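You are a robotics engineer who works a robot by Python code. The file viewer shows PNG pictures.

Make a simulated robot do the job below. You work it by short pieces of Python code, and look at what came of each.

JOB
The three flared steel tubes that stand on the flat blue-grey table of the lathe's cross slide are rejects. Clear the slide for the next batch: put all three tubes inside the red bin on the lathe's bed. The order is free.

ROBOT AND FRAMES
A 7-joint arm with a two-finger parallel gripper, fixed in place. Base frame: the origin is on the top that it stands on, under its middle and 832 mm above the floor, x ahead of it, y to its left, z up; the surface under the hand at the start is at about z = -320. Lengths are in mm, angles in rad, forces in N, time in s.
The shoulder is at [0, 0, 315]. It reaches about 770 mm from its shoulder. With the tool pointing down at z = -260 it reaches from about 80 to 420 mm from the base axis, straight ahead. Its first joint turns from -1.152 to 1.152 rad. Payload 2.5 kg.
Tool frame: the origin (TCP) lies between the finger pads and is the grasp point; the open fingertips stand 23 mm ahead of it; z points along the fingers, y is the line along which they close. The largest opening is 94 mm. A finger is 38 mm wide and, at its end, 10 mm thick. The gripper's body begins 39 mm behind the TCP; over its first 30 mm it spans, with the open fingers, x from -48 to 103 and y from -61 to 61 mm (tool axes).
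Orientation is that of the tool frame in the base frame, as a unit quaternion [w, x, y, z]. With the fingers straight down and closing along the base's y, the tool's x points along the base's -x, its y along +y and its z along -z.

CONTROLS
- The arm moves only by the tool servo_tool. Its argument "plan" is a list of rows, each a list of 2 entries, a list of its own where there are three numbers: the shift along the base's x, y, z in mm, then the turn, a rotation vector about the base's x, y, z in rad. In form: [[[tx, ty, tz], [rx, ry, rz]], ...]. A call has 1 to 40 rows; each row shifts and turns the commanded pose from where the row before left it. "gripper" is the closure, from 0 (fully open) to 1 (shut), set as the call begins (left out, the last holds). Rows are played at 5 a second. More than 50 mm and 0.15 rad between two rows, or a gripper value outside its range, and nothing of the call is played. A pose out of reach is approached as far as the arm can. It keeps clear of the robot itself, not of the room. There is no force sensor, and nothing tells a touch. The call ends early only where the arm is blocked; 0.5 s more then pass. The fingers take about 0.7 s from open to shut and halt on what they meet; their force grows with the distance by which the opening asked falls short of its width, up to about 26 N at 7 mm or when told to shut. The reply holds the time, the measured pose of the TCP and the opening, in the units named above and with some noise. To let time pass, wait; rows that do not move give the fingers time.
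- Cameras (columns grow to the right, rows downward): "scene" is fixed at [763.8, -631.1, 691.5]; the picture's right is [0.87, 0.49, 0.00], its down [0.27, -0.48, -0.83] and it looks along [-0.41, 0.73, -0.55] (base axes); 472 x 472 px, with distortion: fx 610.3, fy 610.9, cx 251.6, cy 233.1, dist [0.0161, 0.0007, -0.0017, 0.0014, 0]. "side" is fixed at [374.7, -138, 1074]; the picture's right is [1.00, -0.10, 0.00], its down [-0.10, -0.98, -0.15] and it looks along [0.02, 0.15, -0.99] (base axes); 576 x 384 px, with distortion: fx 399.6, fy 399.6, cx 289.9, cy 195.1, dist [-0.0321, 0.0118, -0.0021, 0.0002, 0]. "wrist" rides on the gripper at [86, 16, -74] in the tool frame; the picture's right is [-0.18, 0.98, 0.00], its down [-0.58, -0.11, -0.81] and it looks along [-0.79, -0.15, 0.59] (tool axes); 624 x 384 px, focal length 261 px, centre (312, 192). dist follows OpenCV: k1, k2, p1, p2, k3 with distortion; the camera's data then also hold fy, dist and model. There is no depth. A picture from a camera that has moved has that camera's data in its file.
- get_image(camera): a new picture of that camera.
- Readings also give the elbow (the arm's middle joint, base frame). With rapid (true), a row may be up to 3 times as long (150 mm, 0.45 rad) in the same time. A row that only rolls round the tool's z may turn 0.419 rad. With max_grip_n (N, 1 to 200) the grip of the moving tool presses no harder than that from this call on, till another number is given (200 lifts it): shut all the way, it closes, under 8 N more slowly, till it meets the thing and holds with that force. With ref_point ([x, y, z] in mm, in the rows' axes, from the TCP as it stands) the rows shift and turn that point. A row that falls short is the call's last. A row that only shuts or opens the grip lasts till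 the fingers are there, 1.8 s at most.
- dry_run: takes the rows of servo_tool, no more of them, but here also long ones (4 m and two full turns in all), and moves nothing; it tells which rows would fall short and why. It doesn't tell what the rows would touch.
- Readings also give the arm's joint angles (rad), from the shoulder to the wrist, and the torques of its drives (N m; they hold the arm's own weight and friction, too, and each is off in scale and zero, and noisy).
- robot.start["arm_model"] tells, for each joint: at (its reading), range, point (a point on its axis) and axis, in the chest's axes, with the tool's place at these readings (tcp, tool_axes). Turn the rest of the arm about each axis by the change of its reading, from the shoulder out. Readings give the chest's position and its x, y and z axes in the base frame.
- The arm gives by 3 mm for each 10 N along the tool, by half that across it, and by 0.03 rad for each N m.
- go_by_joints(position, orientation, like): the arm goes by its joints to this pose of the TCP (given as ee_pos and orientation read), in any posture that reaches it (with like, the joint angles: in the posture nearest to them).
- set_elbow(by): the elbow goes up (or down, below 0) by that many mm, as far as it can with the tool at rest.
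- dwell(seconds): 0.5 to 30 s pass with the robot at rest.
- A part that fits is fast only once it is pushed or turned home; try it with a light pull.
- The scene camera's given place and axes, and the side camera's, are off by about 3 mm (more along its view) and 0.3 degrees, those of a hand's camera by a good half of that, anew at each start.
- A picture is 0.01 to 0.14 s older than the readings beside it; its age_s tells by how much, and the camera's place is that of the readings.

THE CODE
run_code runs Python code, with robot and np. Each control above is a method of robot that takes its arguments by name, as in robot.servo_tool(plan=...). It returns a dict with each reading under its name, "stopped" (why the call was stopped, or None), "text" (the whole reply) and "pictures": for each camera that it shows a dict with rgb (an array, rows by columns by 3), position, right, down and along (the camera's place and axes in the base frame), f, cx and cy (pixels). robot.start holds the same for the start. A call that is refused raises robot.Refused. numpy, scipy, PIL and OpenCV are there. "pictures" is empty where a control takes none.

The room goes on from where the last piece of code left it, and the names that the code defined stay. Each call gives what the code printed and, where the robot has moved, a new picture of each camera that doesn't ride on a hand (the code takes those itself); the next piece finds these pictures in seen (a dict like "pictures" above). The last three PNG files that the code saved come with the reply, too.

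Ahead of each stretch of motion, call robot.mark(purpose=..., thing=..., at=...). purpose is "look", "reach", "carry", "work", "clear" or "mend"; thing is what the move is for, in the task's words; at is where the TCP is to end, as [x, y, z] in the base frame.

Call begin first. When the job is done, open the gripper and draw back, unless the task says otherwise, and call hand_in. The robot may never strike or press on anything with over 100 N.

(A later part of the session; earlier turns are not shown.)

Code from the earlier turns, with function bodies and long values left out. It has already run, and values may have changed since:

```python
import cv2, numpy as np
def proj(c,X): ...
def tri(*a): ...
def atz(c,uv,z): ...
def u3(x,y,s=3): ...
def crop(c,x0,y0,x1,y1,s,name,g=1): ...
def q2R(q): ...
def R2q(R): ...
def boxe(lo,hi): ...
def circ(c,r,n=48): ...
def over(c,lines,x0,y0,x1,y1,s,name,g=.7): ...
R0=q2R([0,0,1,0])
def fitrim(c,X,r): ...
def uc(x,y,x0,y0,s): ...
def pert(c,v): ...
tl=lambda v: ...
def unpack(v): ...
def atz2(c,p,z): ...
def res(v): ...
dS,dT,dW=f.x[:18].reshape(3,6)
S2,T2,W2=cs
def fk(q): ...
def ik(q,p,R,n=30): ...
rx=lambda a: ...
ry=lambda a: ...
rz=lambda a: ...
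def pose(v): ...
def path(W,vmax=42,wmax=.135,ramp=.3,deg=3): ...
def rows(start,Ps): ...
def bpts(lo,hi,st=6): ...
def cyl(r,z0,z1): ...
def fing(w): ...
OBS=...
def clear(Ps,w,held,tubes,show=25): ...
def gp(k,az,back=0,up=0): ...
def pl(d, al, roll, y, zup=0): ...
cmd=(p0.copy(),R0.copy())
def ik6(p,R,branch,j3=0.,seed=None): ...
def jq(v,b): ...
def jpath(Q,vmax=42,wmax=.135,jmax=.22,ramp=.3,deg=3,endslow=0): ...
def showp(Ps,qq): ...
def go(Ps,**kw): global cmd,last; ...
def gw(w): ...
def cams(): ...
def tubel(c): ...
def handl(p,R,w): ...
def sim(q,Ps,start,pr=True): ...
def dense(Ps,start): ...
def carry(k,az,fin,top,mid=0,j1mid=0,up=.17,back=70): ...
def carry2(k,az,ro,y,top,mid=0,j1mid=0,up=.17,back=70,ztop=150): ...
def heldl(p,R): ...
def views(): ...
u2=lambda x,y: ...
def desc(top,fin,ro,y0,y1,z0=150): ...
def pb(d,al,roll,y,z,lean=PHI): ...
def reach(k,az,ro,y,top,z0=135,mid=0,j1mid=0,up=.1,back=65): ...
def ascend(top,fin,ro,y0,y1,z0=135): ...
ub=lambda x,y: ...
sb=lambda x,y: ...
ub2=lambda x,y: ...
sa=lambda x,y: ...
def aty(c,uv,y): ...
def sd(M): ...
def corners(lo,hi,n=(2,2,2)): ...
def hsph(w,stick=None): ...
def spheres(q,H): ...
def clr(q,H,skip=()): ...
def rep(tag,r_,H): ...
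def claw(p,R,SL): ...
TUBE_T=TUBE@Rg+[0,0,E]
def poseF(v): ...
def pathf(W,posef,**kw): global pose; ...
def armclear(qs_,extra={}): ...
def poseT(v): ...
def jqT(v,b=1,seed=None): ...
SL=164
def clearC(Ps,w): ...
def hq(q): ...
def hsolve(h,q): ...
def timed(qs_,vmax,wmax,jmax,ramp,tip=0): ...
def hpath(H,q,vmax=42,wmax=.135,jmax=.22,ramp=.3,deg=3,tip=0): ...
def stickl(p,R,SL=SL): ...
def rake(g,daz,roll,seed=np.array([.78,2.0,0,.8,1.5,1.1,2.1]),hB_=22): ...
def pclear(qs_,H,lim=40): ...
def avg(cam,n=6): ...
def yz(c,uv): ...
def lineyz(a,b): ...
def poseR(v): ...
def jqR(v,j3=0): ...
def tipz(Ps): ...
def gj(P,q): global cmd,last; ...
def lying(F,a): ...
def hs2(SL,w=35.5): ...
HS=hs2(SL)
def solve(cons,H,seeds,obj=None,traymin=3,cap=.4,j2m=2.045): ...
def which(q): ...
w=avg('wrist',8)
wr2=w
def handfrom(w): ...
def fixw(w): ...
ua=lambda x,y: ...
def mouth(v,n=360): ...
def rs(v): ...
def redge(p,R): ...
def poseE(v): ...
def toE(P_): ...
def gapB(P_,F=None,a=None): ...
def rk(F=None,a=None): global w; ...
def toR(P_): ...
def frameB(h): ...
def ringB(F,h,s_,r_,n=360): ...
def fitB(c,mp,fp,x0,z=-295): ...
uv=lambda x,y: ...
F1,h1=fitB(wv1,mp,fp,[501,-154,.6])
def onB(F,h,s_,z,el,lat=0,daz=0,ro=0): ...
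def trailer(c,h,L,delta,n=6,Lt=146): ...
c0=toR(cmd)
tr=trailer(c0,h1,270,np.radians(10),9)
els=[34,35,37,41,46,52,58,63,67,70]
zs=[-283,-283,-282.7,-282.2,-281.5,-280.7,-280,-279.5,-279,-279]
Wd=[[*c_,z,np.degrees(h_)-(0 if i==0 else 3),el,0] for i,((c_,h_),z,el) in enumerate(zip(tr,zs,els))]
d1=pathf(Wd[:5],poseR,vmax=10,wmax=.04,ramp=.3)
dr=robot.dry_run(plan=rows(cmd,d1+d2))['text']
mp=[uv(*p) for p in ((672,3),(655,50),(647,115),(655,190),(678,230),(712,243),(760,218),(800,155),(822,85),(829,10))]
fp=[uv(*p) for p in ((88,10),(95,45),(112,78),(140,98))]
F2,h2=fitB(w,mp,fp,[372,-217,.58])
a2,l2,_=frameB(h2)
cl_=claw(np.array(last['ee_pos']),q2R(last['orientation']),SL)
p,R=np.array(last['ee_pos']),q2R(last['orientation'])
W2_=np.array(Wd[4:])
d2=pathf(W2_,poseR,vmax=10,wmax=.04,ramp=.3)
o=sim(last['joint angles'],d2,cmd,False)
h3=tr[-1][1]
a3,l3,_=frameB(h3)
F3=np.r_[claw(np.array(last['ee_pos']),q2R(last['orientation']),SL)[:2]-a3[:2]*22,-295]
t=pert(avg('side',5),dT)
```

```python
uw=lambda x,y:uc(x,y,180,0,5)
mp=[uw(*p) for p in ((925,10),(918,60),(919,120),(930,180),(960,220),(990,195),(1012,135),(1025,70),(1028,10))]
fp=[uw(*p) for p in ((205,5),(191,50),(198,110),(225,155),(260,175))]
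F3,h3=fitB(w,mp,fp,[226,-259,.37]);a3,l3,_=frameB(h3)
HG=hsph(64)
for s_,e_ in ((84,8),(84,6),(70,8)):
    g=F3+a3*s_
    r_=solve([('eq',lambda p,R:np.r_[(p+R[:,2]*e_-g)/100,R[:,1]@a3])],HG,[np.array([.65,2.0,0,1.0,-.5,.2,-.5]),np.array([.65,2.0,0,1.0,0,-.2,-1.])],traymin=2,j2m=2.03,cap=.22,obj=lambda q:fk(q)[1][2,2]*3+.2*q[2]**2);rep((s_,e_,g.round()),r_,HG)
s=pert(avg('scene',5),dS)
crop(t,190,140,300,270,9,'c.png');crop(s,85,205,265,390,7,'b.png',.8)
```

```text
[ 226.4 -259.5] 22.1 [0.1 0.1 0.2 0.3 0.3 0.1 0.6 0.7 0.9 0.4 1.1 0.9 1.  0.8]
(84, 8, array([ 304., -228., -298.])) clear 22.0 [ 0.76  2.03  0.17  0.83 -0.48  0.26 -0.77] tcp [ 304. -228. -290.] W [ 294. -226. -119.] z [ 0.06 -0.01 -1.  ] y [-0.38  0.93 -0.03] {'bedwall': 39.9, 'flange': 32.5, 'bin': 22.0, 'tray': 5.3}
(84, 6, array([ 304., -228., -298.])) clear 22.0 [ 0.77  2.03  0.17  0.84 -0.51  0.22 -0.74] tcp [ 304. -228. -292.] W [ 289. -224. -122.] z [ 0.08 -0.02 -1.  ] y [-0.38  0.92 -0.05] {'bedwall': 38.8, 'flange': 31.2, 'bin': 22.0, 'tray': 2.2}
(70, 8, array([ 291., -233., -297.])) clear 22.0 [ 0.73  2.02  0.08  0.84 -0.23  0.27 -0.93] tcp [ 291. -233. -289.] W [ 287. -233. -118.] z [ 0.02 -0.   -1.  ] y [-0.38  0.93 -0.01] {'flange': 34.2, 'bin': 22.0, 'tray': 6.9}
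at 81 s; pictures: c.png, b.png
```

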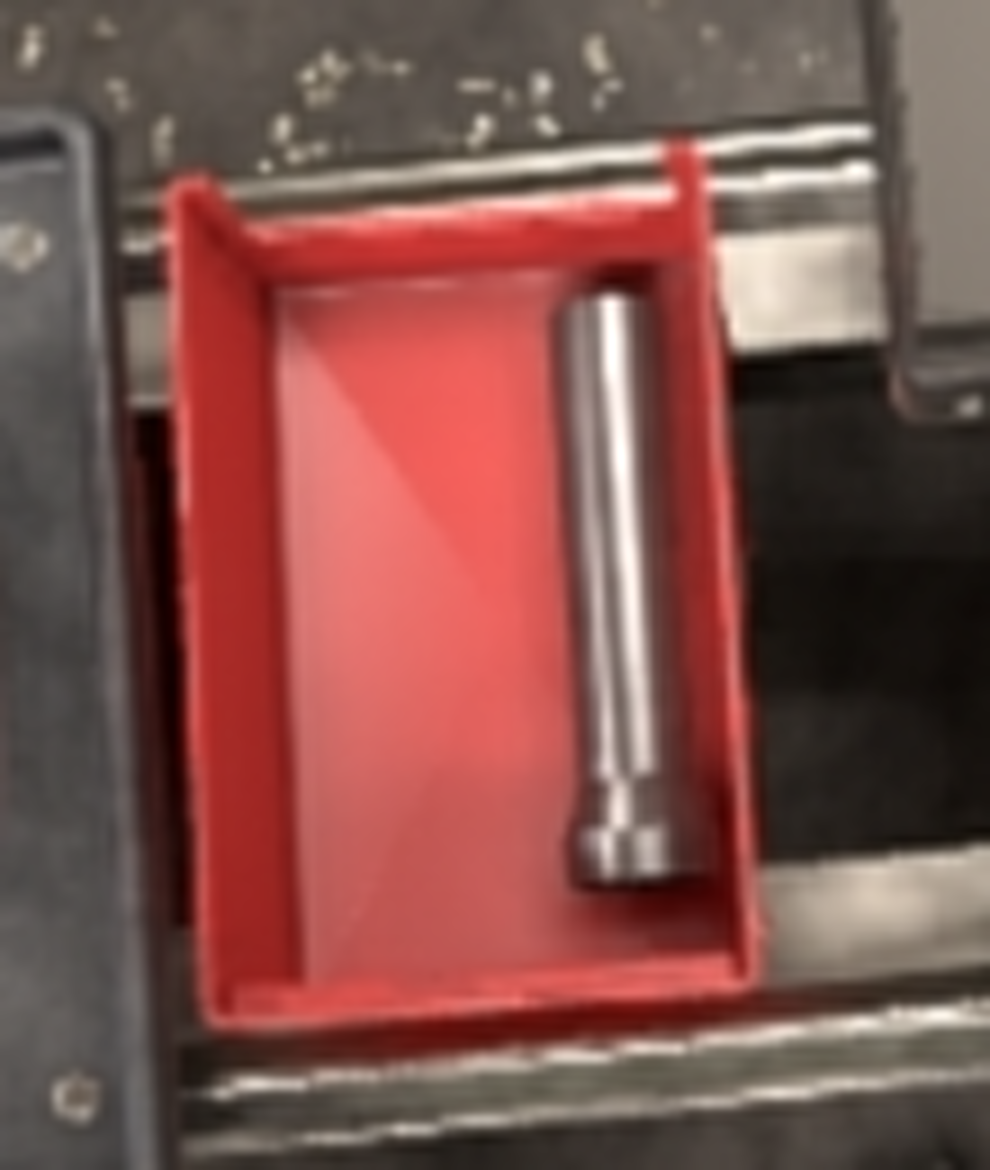

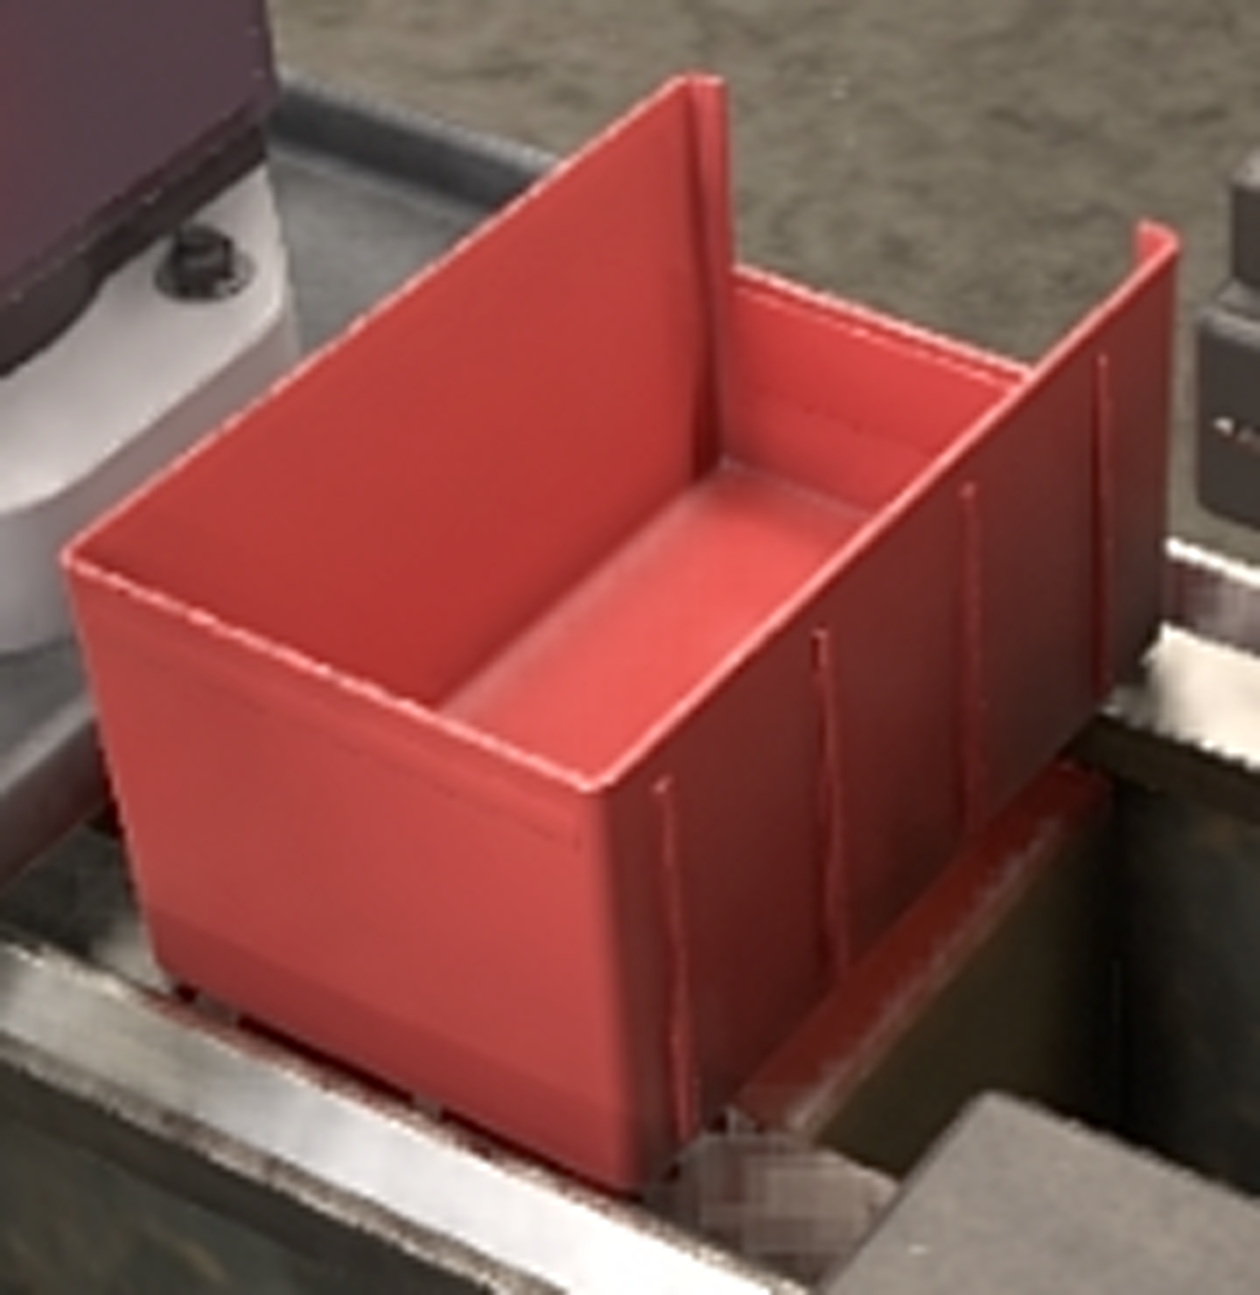

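```python
uT=lambda x,y:uc(x,y,190,140,9)
cs_=[atz(T2,uT(*p),103) for p in ((208,1025),(757,980),(171,183),(700,141))];print(cs_)
print('A',atz(T2,uT(605,295),15),atz(T2,uT(622,880),20))
OBS.update({'bin-x':([187,-117,-22],[200,120,104]),'bin+x':([334,-117,-22],[344,120,104]),'lip-':([192,111,-22],[205,120,104]),'lip+':([330,110,-22],[344,120,104]),'bin+y':([192,110,-22],[344,120,50]),'floor':([187,-117,-40],[345,120,-13]),'A':([280,-86,-13],[324,96,33])})
AL=18
def poseL(v):
    th,lam,yc,dh=v
    al=np.radians(AL);t_=np.radians(th);cz=-13+23.5*np.sqrt(1-np.cos(t_)**2*np.cos(al)**2);hc=(cz-10)/np.cos(al)
    y=yc+158*np.sin(t_);h=hc+158*np.cos(t_)+dh
    R=rz(-1.3)@ry(AL)@rx(-lam)@rz(-90)@R0
    return np.array([238.5+.022*y+h*np.sin(al),y,10+h*np.cos(al)])-6*R[:,2],R
def stickclear(Ps,show=30):
    global TUBE_T
    keep=TUBE_T;TUBE_T=np.vstack([cyl(17.8,SL-175,SL-29),cyl(23.5,SL-17,SL)])
    try:return clear(Ps,36,1,'',show)
    finally:TUBE_T=keep
c0=toR(cmd);print(np.round(c0,1))
def toT(P_):
    p,R=P_;z=R[:,2];ta=np.degrees(np.arctan2(z[1],z[0]));tilt=np.degrees(np.arccos(-z[2]));M=(rz(ta)@ry(-tilt)).T@R@R0.T
    return [*p,(np.degrees(np.arctan2(M[1,0],M[0,0]))+180+ta+180)%360-180,tilt,ta]
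def poseV(v):
    x,y,z,ca,tx,ty=v;return poseT([x,y,z,ca,np.hypot(tx,ty),np.degrees(np.arctan2(ty,tx))])
def toV(P_):
    v=toT(P_);return [*v[:4],v[4]*np.cos(np.radians(v[5])),v[4]*np.sin(np.radians(v[5]))]
v0=toV(cmd);vE=toV(poseL([27,27,-78,22]));print(np.round(v0,1),np.round(vE,1))
upC=pathf([v0,[v0[0]+5,v0[1],v0[2]+45,*v0[3:]],[255,-275,30,-35,8,5],[285,-260,230,10,0,0],[295,-170,330,50,0,0],[275,-50,320,85,-6,-8],[280,0,235,vE[3],-13,-20],vE],poseV,vmax=38,ramp=.2)
o=sim(last['joint angles'],upC,cmd);print(stickclear(dense(upC,cmd)),pclear(o[:12],HS,40),armclear(o))
lay=pathf([[27,27,-78,22],[27,27,-78,4],[29,26,-77,0],[42,17,-75,0],[56,8,-78,0],[72,1,-82,0],[88.8,0,-84,0]],poseL,vmax=13,wmax=.05,ramp=.3)
o2=sim(o[-1],lay,upC[-1]);print(clear(lay,36,0,'',20),clear(lay[-1:],46,0,'',10))
print(len(upC),len(lay),robot.dry_run(plan=rows(cmd,upC+lay[2::3]))['text'])
```

```text
[array([ 188.8, -114.2,  103. ]), array([ 337., -116.,  103.]), array([193.7, 119. , 103. ]), array([341.7, 117. , 103. ])]
A [306.1  95.6  15. ] [297.  -80.8  20. ]
[ 243.4 -255.9 -280.3   18.7   62.     0. ]
[ 190.1 -274.  -124.5  -71.3   26.5    9. ] [287.   -3.6 159.4  93.1 -17.2 -27. ]
0 [ 193. -274. -119.] [ 0.91  1.45 -0.28  1.75  1.83  0.77  1.6 ] [ 178. -243.  324.]
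1 [ 198. -274.  -96.] [ 0.88  1.37 -0.3   1.82  1.81  0.76  1.6 ] [ 185. -236.  348.]
2 [ 209. -274.  -63.] [ 0.8   1.26 -0.33  1.89  1.76  0.71  1.6 ] [ 198. -217.  382.]
3 [ 220. -273.  -36.] [ 0.72  1.17 -0.36  1.93  1.68  0.67  1.61] [ 208. -197.  409.]
4 [ 230. -273.  -11.] [ 0.65  1.09 -0.4   1.96  1.57  0.64  1.64] [ 215. -176.  431.]
5 [ 239. -273.   14.] [ 0.57  1.02 -0.45  1.98  1.45  0.62  1.69] [ 220. -155.  451.]
6 [ 248. -272.   39.] [ 0.49  0.96 -0.51  1.99  1.31  0.63  1.74] [ 223. -133.  469.]
7 [ 255. -270.   66.] [ 0.4   0.89 -0.58  1.99  1.18  0.65  1.78] [ 222. -111.  485.]
8 [ 262. -269.   95.] [ 0.32  0.83 -0.64  1.99  1.04  0.69  1.8 ] [219. -90. 501.]
9 [ 268. -266.  124.] [ 0.25  0.77 -0.71  1.98  0.92  0.73  1.81] [212. -72. 516.]
10 [ 273. -262.  153.] [ 0.18  0.7  -0.77  1.98  0.8   0.78  1.81] [202. -55. 531.]
11 [ 278. -256.  182.] [ 0.11  0.63 -0.81  1.97  0.69  0.83  1.79] [189. -41. 546.]
12 [ 282. -248.  209.] [ 0.05  0.56 -0.85  1.96  0.59  0.87  1.77] [174. -29. 559.]
13 [ 285. -237.  234.] [-0.02  0.49 -0.88  1.95  0.49  0.92  1.74] [157. -19. 571.]
14 [ 287. -225.  257.] [-0.08  0.42 -0.9   1.95  0.41  0.96  1.71] [139. -10. 582.]
15 [ 289. -210.  276.] [-0.14  0.35 -0.91  1.95  0.32  0.99  1.68] [119.  -4. 591.]
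16 [ 290. -192.  292.] [-0.21  0.27 -0.91  1.96  0.24  1.02  1.67] [ 99.  -1. 599.]
17 [ 290. -173.  305.] [-0.28  0.2  -0.89  1.98  0.15  1.05  1.65] [ 79.   1. 606.]
18 [ 289. -152.  313.] [-0.35  0.13 -0.87  2.    0.07  1.06  1.65] [ 61.  -0. 610.]
19 [ 287. -130.  317.] [-0.42  0.07 -0.84  2.03 -0.01  1.08  1.66] [ 45.  -2. 613.]
20 [ 284. -106.  317.] [-0.47  0.03 -0.79  2.06 -0.08  1.09  1.67] [ 35.  -4. 614.]
21 [281. -81. 310.] [-0.53  0.02 -0.74  2.1  -0.14  1.09  1.69] [ 32.  -3. 615.]
22 [279. -55. 296.] [-0.59  0.05 -0.69  2.14 -0.18  1.08  1.7 ] [ 39.   5. 614.]
23 [278. -31. 270.] [-0.64  0.14 -0.64  2.16 -0.19  1.04  1.73] [ 60.  24. 609.]
24 [280. -14. 238.] [-0.66  0.27 -0.6   2.17 -0.18  0.99  1.75] [ 90.  51. 598.]
25 [282.  -6. 204.] [-0.67  0.42 -0.56  2.15 -0.17  0.94  1.77] [120.  77. 580.]
26 [284.  -5. 178.] [-0.67  0.53 -0.54  2.13 -0.16  0.9   1.78] [143.  95. 562.]
27 [286.  -5. 162.] [-0.67  0.59 -0.53  2.12 -0.15  0.88  1.8 ] [156. 105. 551.]
28 [286.  -5. 157.] [-0.66  0.61 -0.52  2.11 -0.15  0.88  1.8 ] [160. 108. 546.]
{('tube', 'bin-y'): (13.0, 57), ('tube', 'backlip'): (14.8, 48), ('tube', 'bin-x'): (17.8, 57), ('tube', 'A'): (12.5, 55), ('tube', 'floor'): (21.0, 57)} {} {'mast': (31.9, 0)}
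0 [285.  -5. 154.] [-0.66  0.62 -0.52  2.11 -0.15  0.87  1.8 ] [161. 109. 545.]
1 [283.  -4. 146.] [-0.66  0.64 -0.51  2.12 -0.14  0.84  1.81] [165. 111. 541.]
2 [279.   1. 136.] [-0.65  0.66 -0.49  2.13 -0.11  0.81  1.81] [169. 113. 537.]
3 [278.  11. 130.] [-0.63  0.66 -0.46  2.13 -0.07  0.8   1.79] [171. 110. 537.]
4 [276.  20. 125.] [-0.61  0.66 -0.43  2.13 -0.03  0.79  1.78] [173. 107. 537.]
5 [275.  29. 119.] [-0.58  0.66 -0.39  2.13  0.01  0.77  1.76] [176. 104. 537.]
6 [273.  37. 113.] [-0.56  0.66 -0.36  2.13  0.06  0.75  1.73] [179. 100. 535.]
7 [271.  44. 106.] [-0.53  0.67 -0.32  2.14  0.1   0.72  1.71] [183.  96. 534.]
8 [268.  51.  98.] [-0.49  0.68 -0.28  2.14  0.15  0.69  1.68] [189.  92. 531.]
9 [265.  57.  88.] [-0.45  0.7  -0.24  2.15  0.19  0.65  1.64] [196.  88. 527.]
10 [262.  62.  77.] [-0.42  0.73 -0.2   2.15  0.23  0.61  1.61] [203.  84. 521.]
11 [258.  66.  66.] [-0.38  0.75 -0.16  2.16  0.26  0.57  1.59] [210.  80. 515.]
12 [255.  70.  55.] [-0.36  0.79 -0.13  2.16  0.29  0.53  1.57] [218.  78. 508.]
13 [251.  72.  44.] [-0.34  0.82 -0.11  2.16  0.31  0.49  1.55] [225.  76. 500.]
14 [247.  73.  32.] [-0.32  0.85 -0.08  2.16  0.32  0.46  1.54] [233.  75. 491.]
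15 [245.  74.  24.] [-0.31  0.88 -0.07  2.16  0.33  0.43  1.52] [238.  73. 484.]
16 [243.  74.  18.] [-0.3   0.9  -0.06  2.15  0.33  0.41  1.52] [241.  73. 480.]
17 [242.  74.  16.] [-0.3   0.91 -0.06  2.15  0.34  0.41  1.52] [242.  73. 478.]
{('hand', 'bin+x'): (10.7, 13), ('fing', 'A'): (-1.2, 13), ('hand', 'lip+'): (12.4, 14), ('hand', 'bin-x'): (10.0, 17), ('hand', 'lip-'): (12.9, 17), ('fing', 'bin-x'): (9.0, 17), ('fing', 'bin+y'): (16.3, 16), ('hand', 'bin+y'): (11.8, 17), ('fing', 'floor'): (1.8, 17), ('hand', 'A'): (8.9, 17), ('fing', 'lip-'): (18.0, 17)} {('hand', 'bin-x'): (10.0, 0), ('hand', 'A'): (8.9, 0), ('fing', 'bin-x'): (4.3, 0), ('fing', 'floor'): (0.3, 0), ('fing', 'A'): (-5.1, 0)}
29 18 every row is in reach
at 81 s; pictures: scene, side
```

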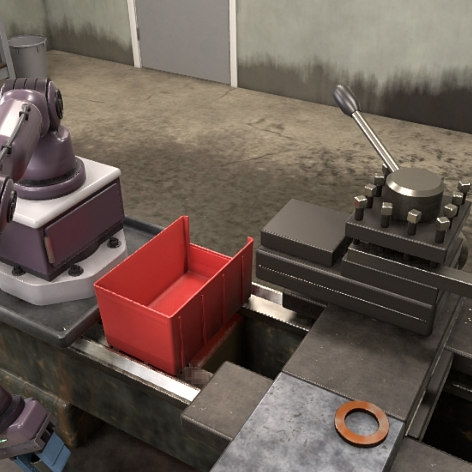

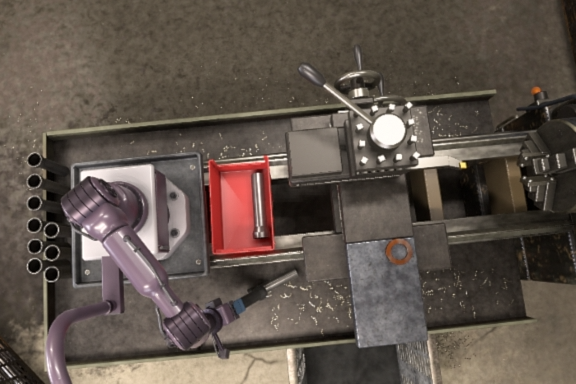

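```python
upC=pathf([v0,[v0[0]+5,v0[1],v0[2]+45,*v0[3:]],[255,-275,30,-35,8,5],[285,-260,240,10,0,0],[290,-170,350,50,0,0],[272,-35,335,85,-6,-8],[278,8,235,vE[3],-14,-19],vE],poseV,vmax=38,ramp=.2)
sc=stickclear(dense(upC,cmd));print(sc,[gapB(P_,F3,a3) for P_ in upC[:4]])
assert 'every row' in robot.dry_run(plan=rows(cmd,upC))['text'] and min(v[0] for v in sc.values())>11
robot.mark(purpose='carry',thing='third flared steel tube',at=lay[-1][0].round(1).tolist())
go(upC);print(last['joint torques'])
s,t,w=cams();w=fixw(w);p,R=np.array(last['ee_pos']),q2R(last['orientation'])
BINL=[np.array(L,float) for z in (103,) for L in ([[189,-114,z],[337,-116,z]],[[337,-116,z],[342,117,z]],[[342,117,z],[194,119,z]],[[194,119,z],[189,-114,z]])]
def views2(extra):
    over(w,extra+BINL,0,0,624,384,2,'a.png');over(s,handl(p,R,last['width'])+extra+BINL,60,130,290,390,5,'b.png');over(t,extra+BINL,180,130,320,280,7,'c.png')
views2(stickl(p,R))
```

```text
{('tube', 'bin-x'): (17.5, 53), ('tube', 'backlip'): (23.6, 50), ('tube', 'bin-y'): (13.0, 57), ('tube', 'A'): (12.7, 57), ('tube', 'floor'): (21.0, 57)} [np.float64(1.0), np.float64(23.9), np.float64(54.9), np.float64(80.7)]
None 87.2 pos [286.2, -2.5, 159.1] err [-0.8  1.1 -0.3] [ 0.003 -0.007  0.001] w 35.0 q [-0.665, 0.607, -0.524, 2.115, -0.15, 0.874, 1.805] elbow [157.3, 111.2, 547.7]
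[-0.24, -8.15, -2.56, -2.09, -0.6, 0.83, 0.0]
at 87 s; pictures: scene, side, a.png, b.png, c.png
```

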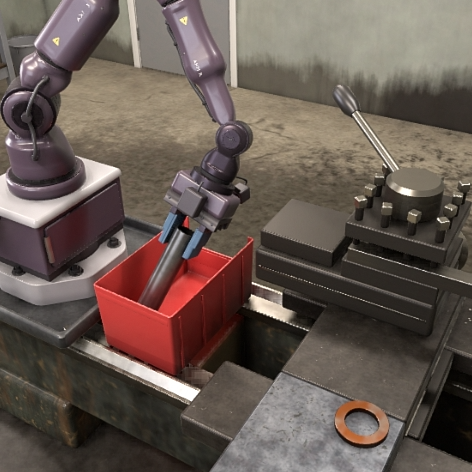

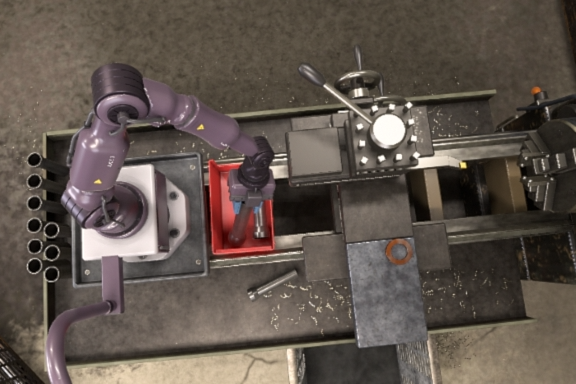

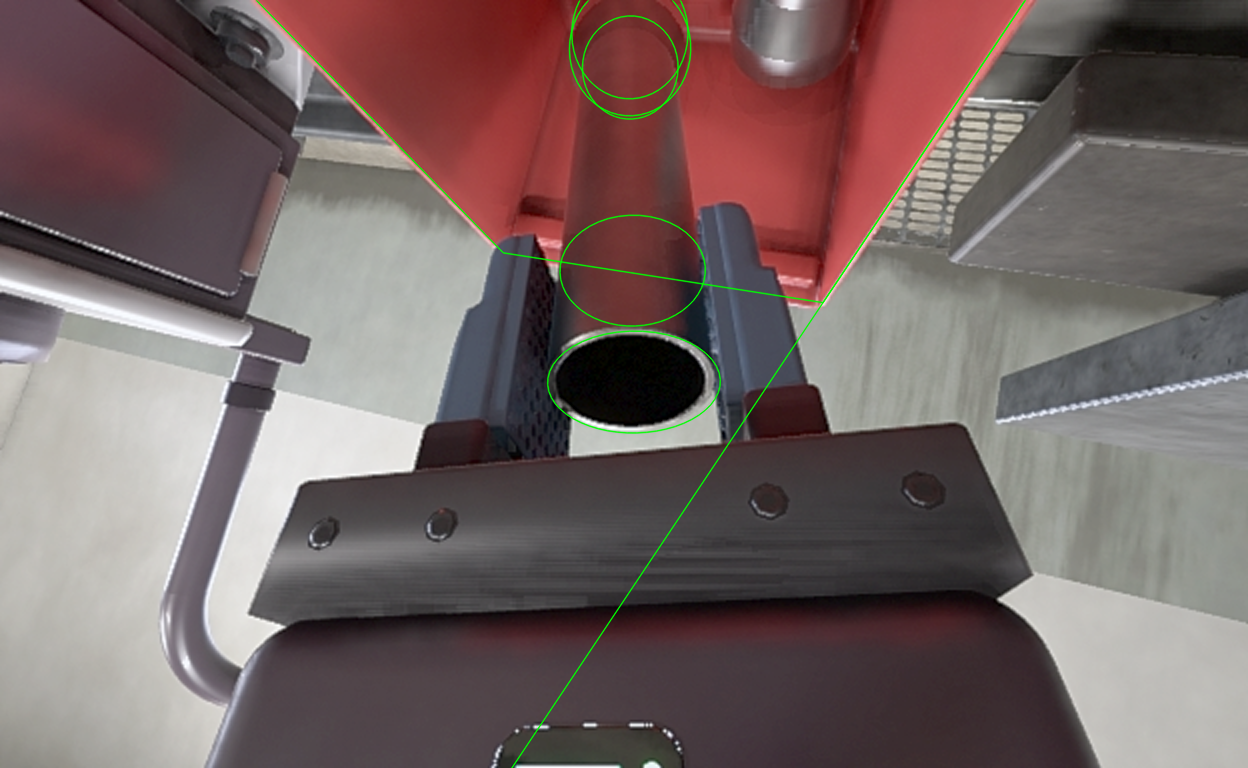

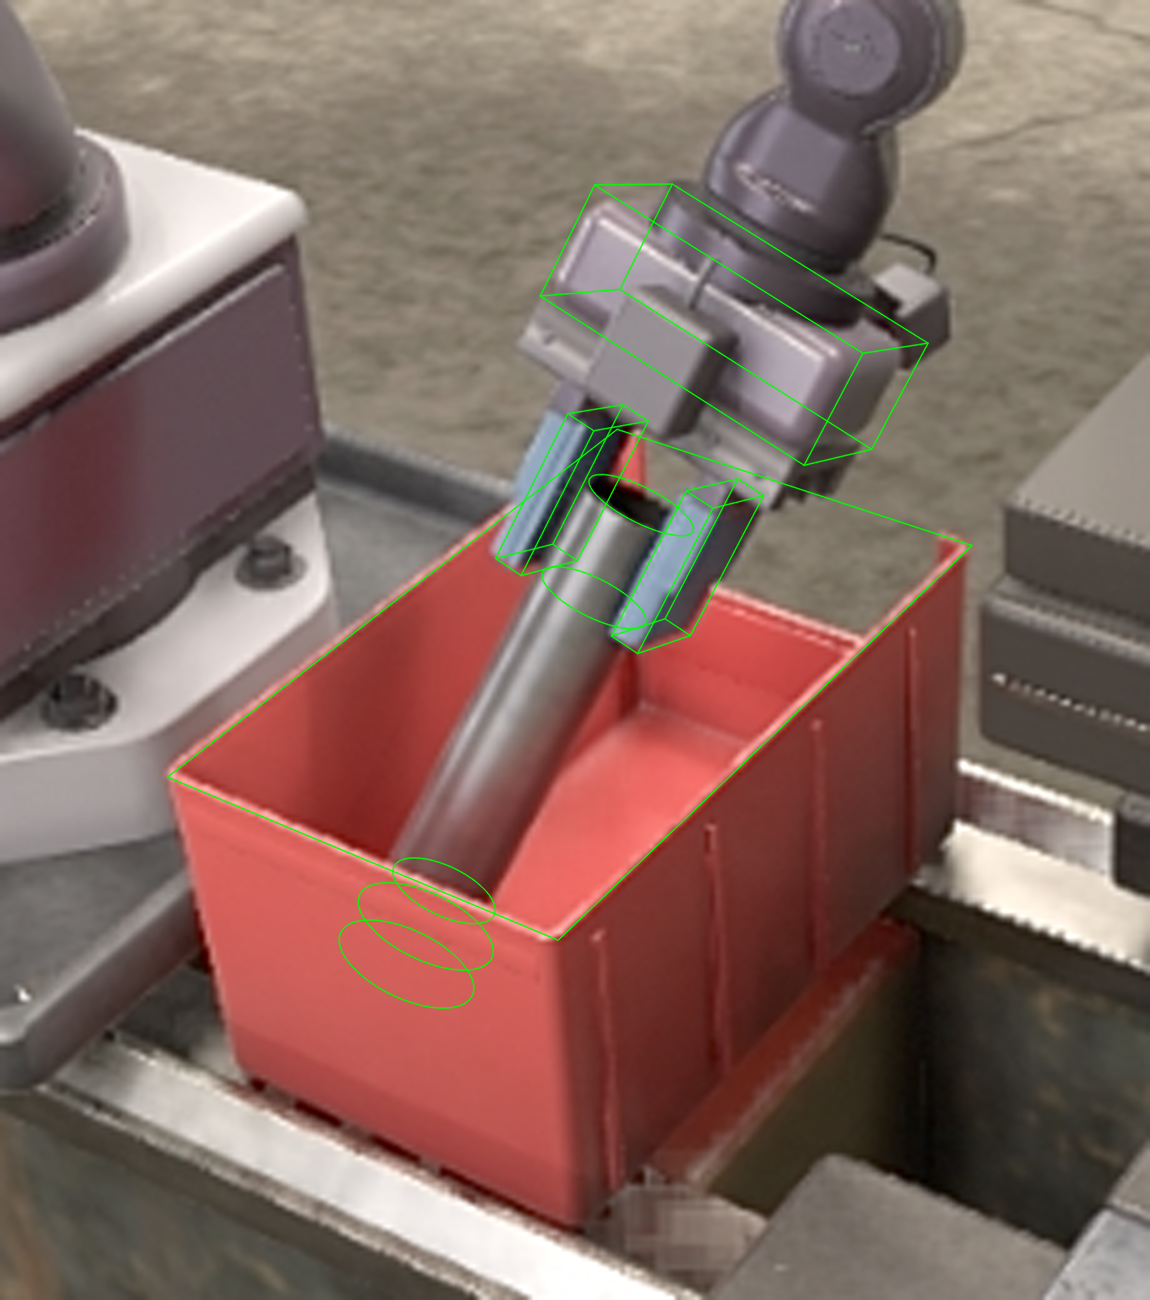

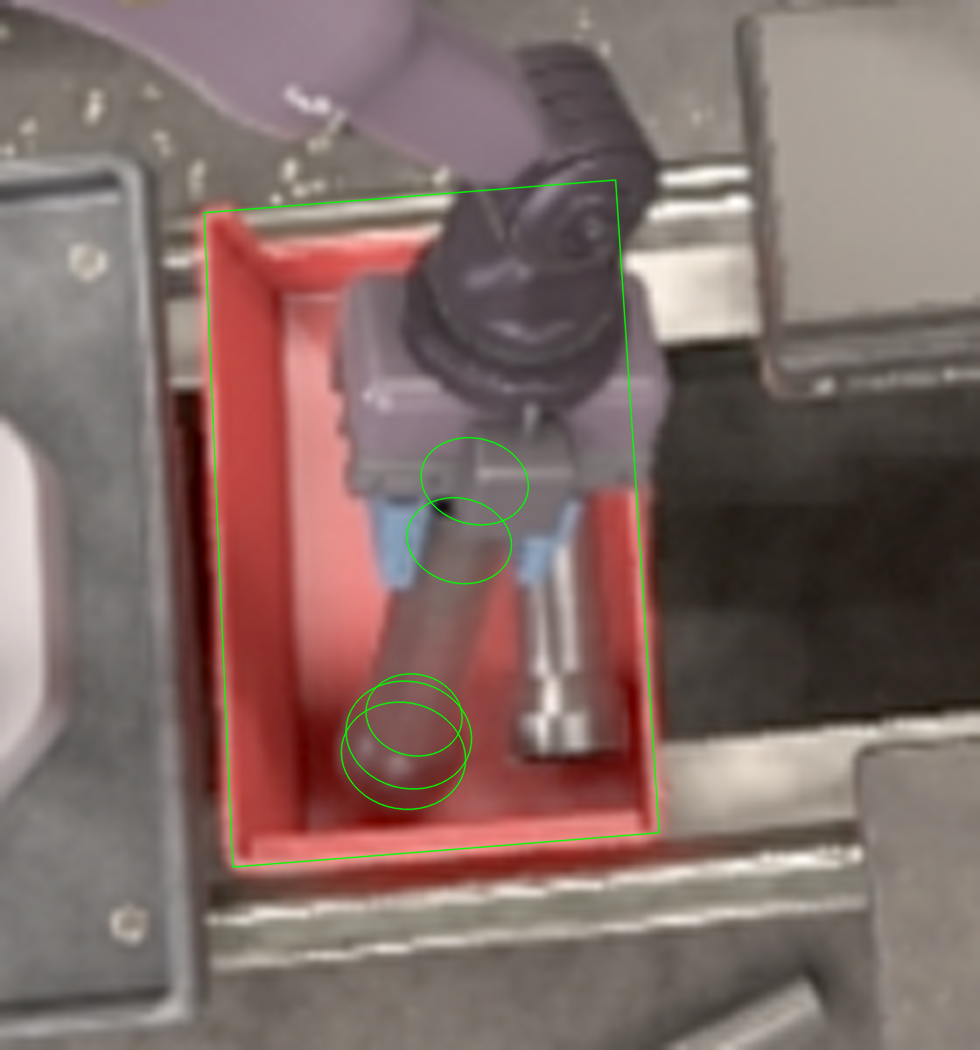

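```python
lay1=pathf([[27,27,-78,22],[27,27,-78,4],[29,26,-77,0],[40,18,-75,0],[52,11,-77,0]],poseL,vmax=12,wmax=.05,ramp=.3)
go(lay1);print(last['joint torques'])
def pivl(p,R,ang):
    Rp=R@ry(-ang);c=p+6*R[:,2];return [circ([0,0,z-6],rad)@Rp.T+c for z,rad in ((SL-175,17.8),(60,17.8),(SL-29,17.8),(SL-15,23.5),(SL,23.5))]
s,t,w=cams();w=fixw(w);p,R=np.array(last['ee_pos']),q2R(last['orientation'])
views2(pivl(p,R,41))
```

```text
None 89.2 pos [270.7, 50.4, 108.1] err [0.5 1.8 3.9] [-0.018  0.006  0.   ] w 35.0 q [-0.532, 0.677, -0.314, 2.129, 0.115, 0.73, 1.712] elbow [181.7, 96.3, 530.0]
[0.84, -7.17, -1.15, -1.25, -0.24, -0.46, -0.26]
at 89 s; pictures: scene, side, a.png, b.png, c.png
```

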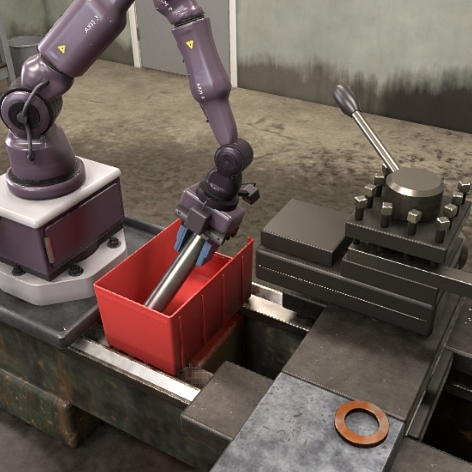

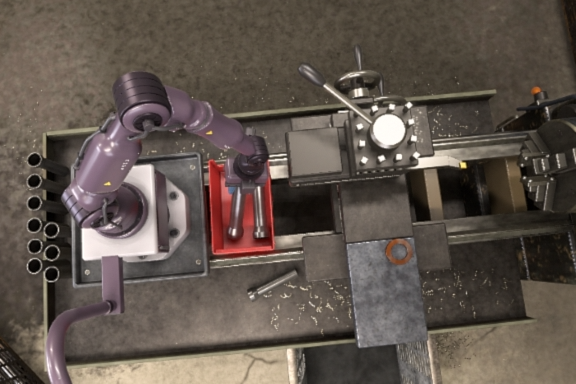

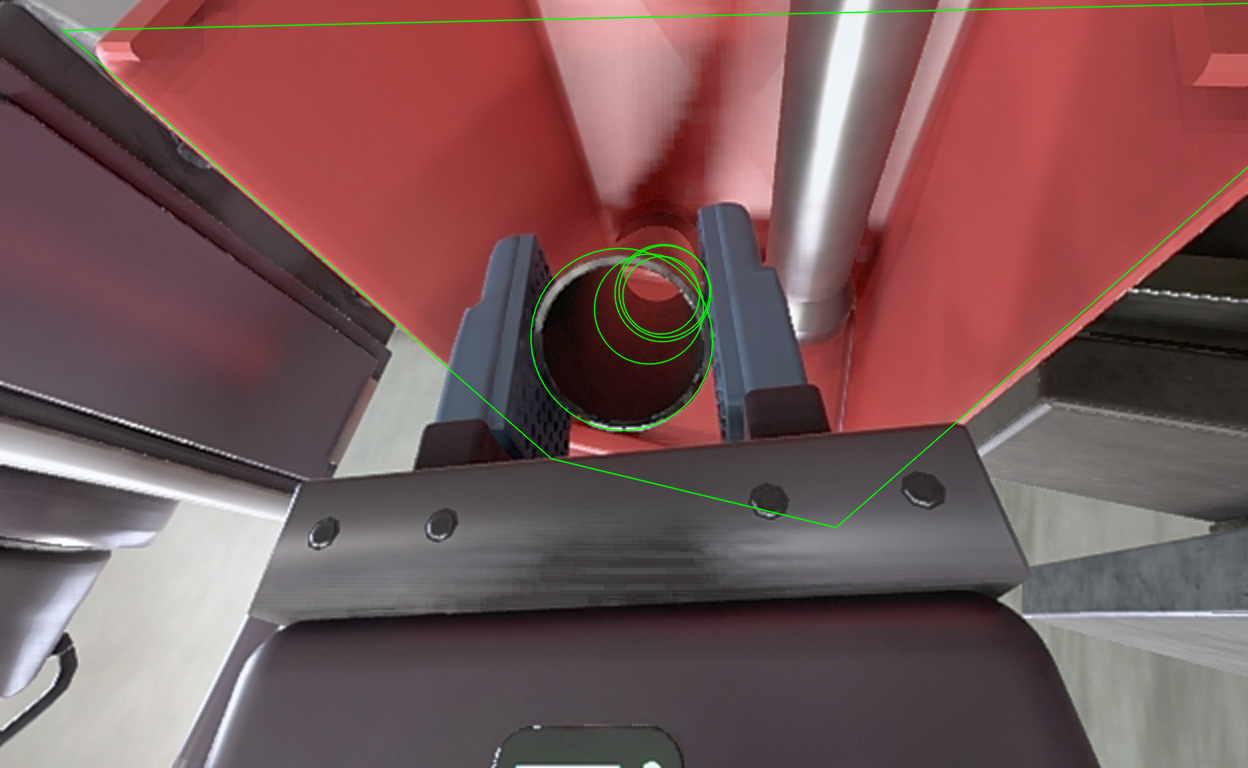

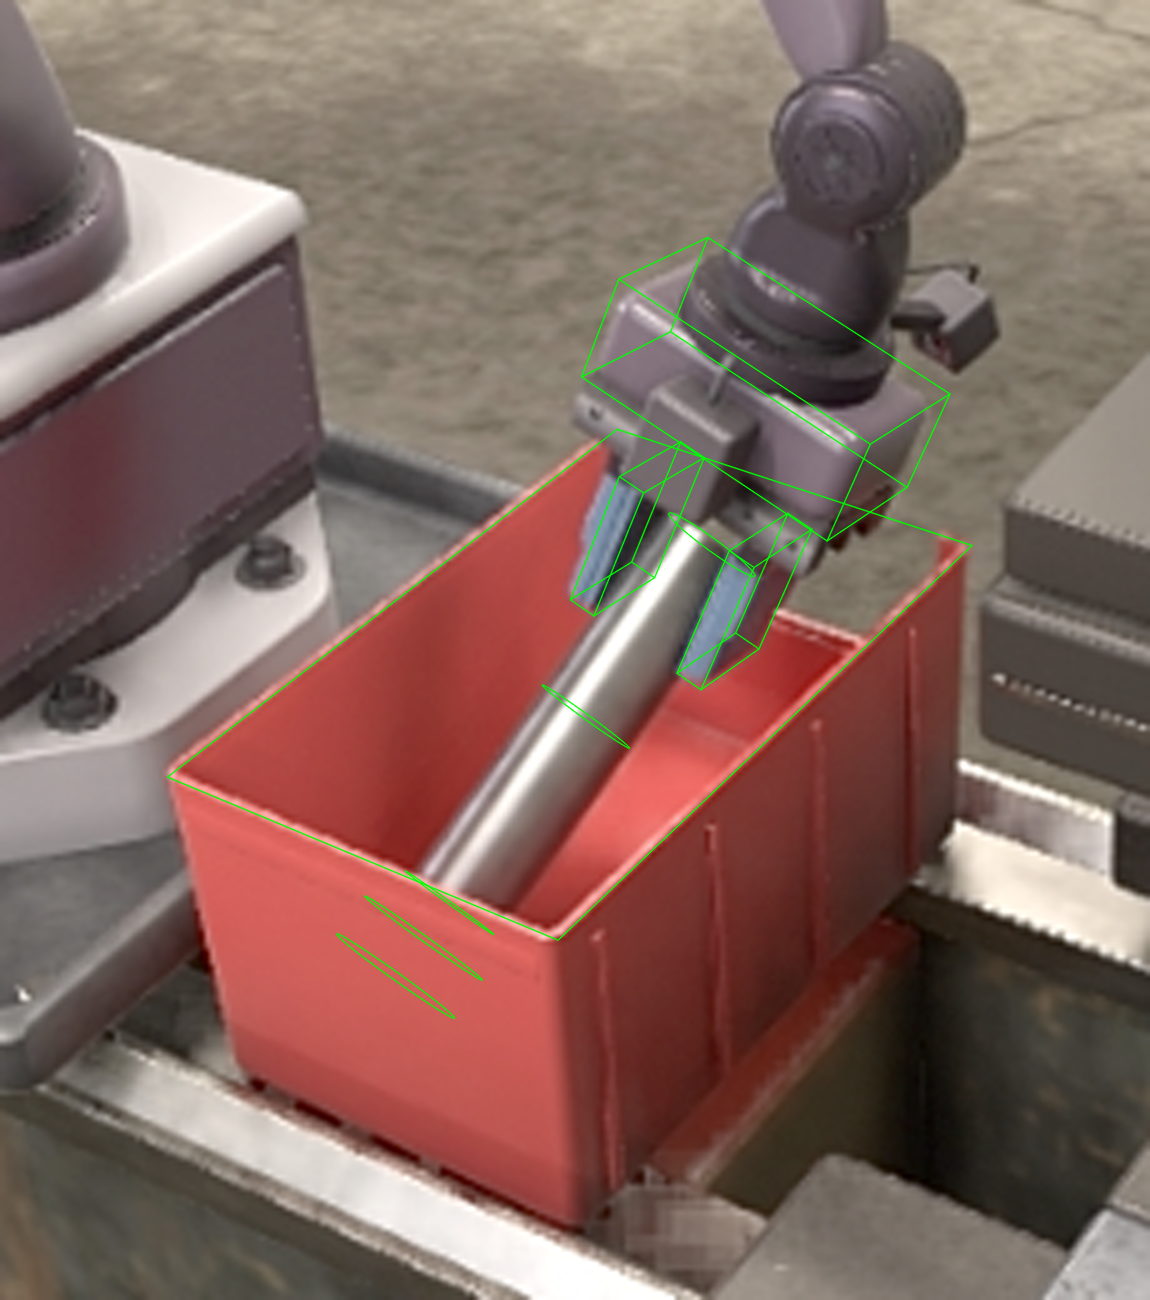

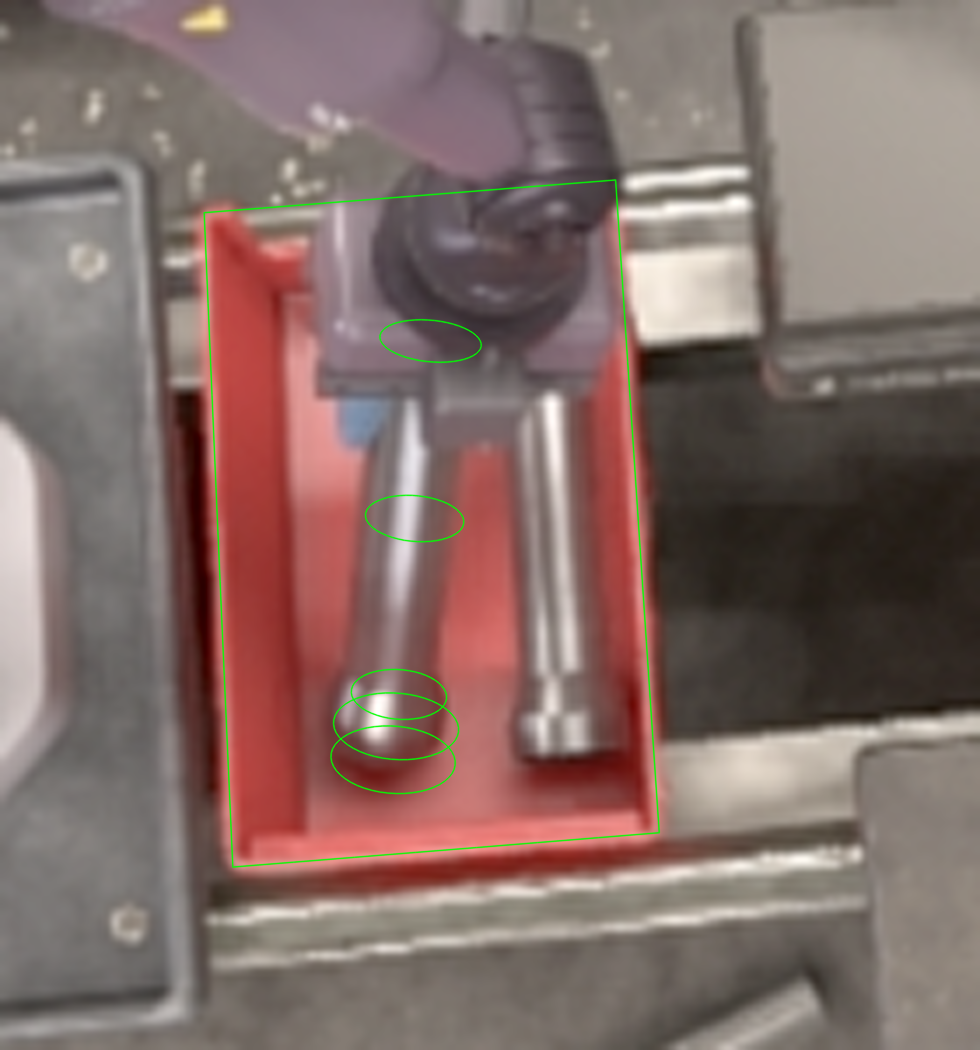

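```python
lay2=pathf([[52,11,-77,0],[62,6,-79,0],[75,1,-82,0],[89,0,-84,0]],poseL,vmax=13,wmax=.05,ramp=.4)
print(clear(lay2,36,0,'',14))
go(lay2);print(last['joint torques'])
s,t,w=cams();w=fixw(w);p,R=np.array(last['ee_pos']),q2R(last['orientation'])
views2(pivl(p,R,89))
```

```text
{('hand', 'bin+x'): (10.9, 4), ('fing', 'A'): (-1.0, 6), ('hand', 'lip+'): (12.1, 6), ('hand', 'bin-x'): (9.8, 9), ('hand', 'bin+y'): (11.7, 9), ('fing', 'bin-x'): (8.8, 9), ('fing', 'floor'): (1.3, 9), ('hand', 'lip-'): (12.8, 9), ('hand', 'A'): (8.4, 9)}
None 91.5 pos [242.7, 74.3, 20.7] err [-0.3  0.4  1.9] [-0.014 -0.     0.   ] w 34.9 q [-0.321, 0.906, -0.075, 2.157, 0.34, 0.407, 1.525] elbow [239.9, 77.2, 480.5]
[0.35, -8.47, 0.13, -0.74, 0.0, 0.01, -0.27]
at 92 s; pictures: scene, side, a.png, b.png, c.png
```

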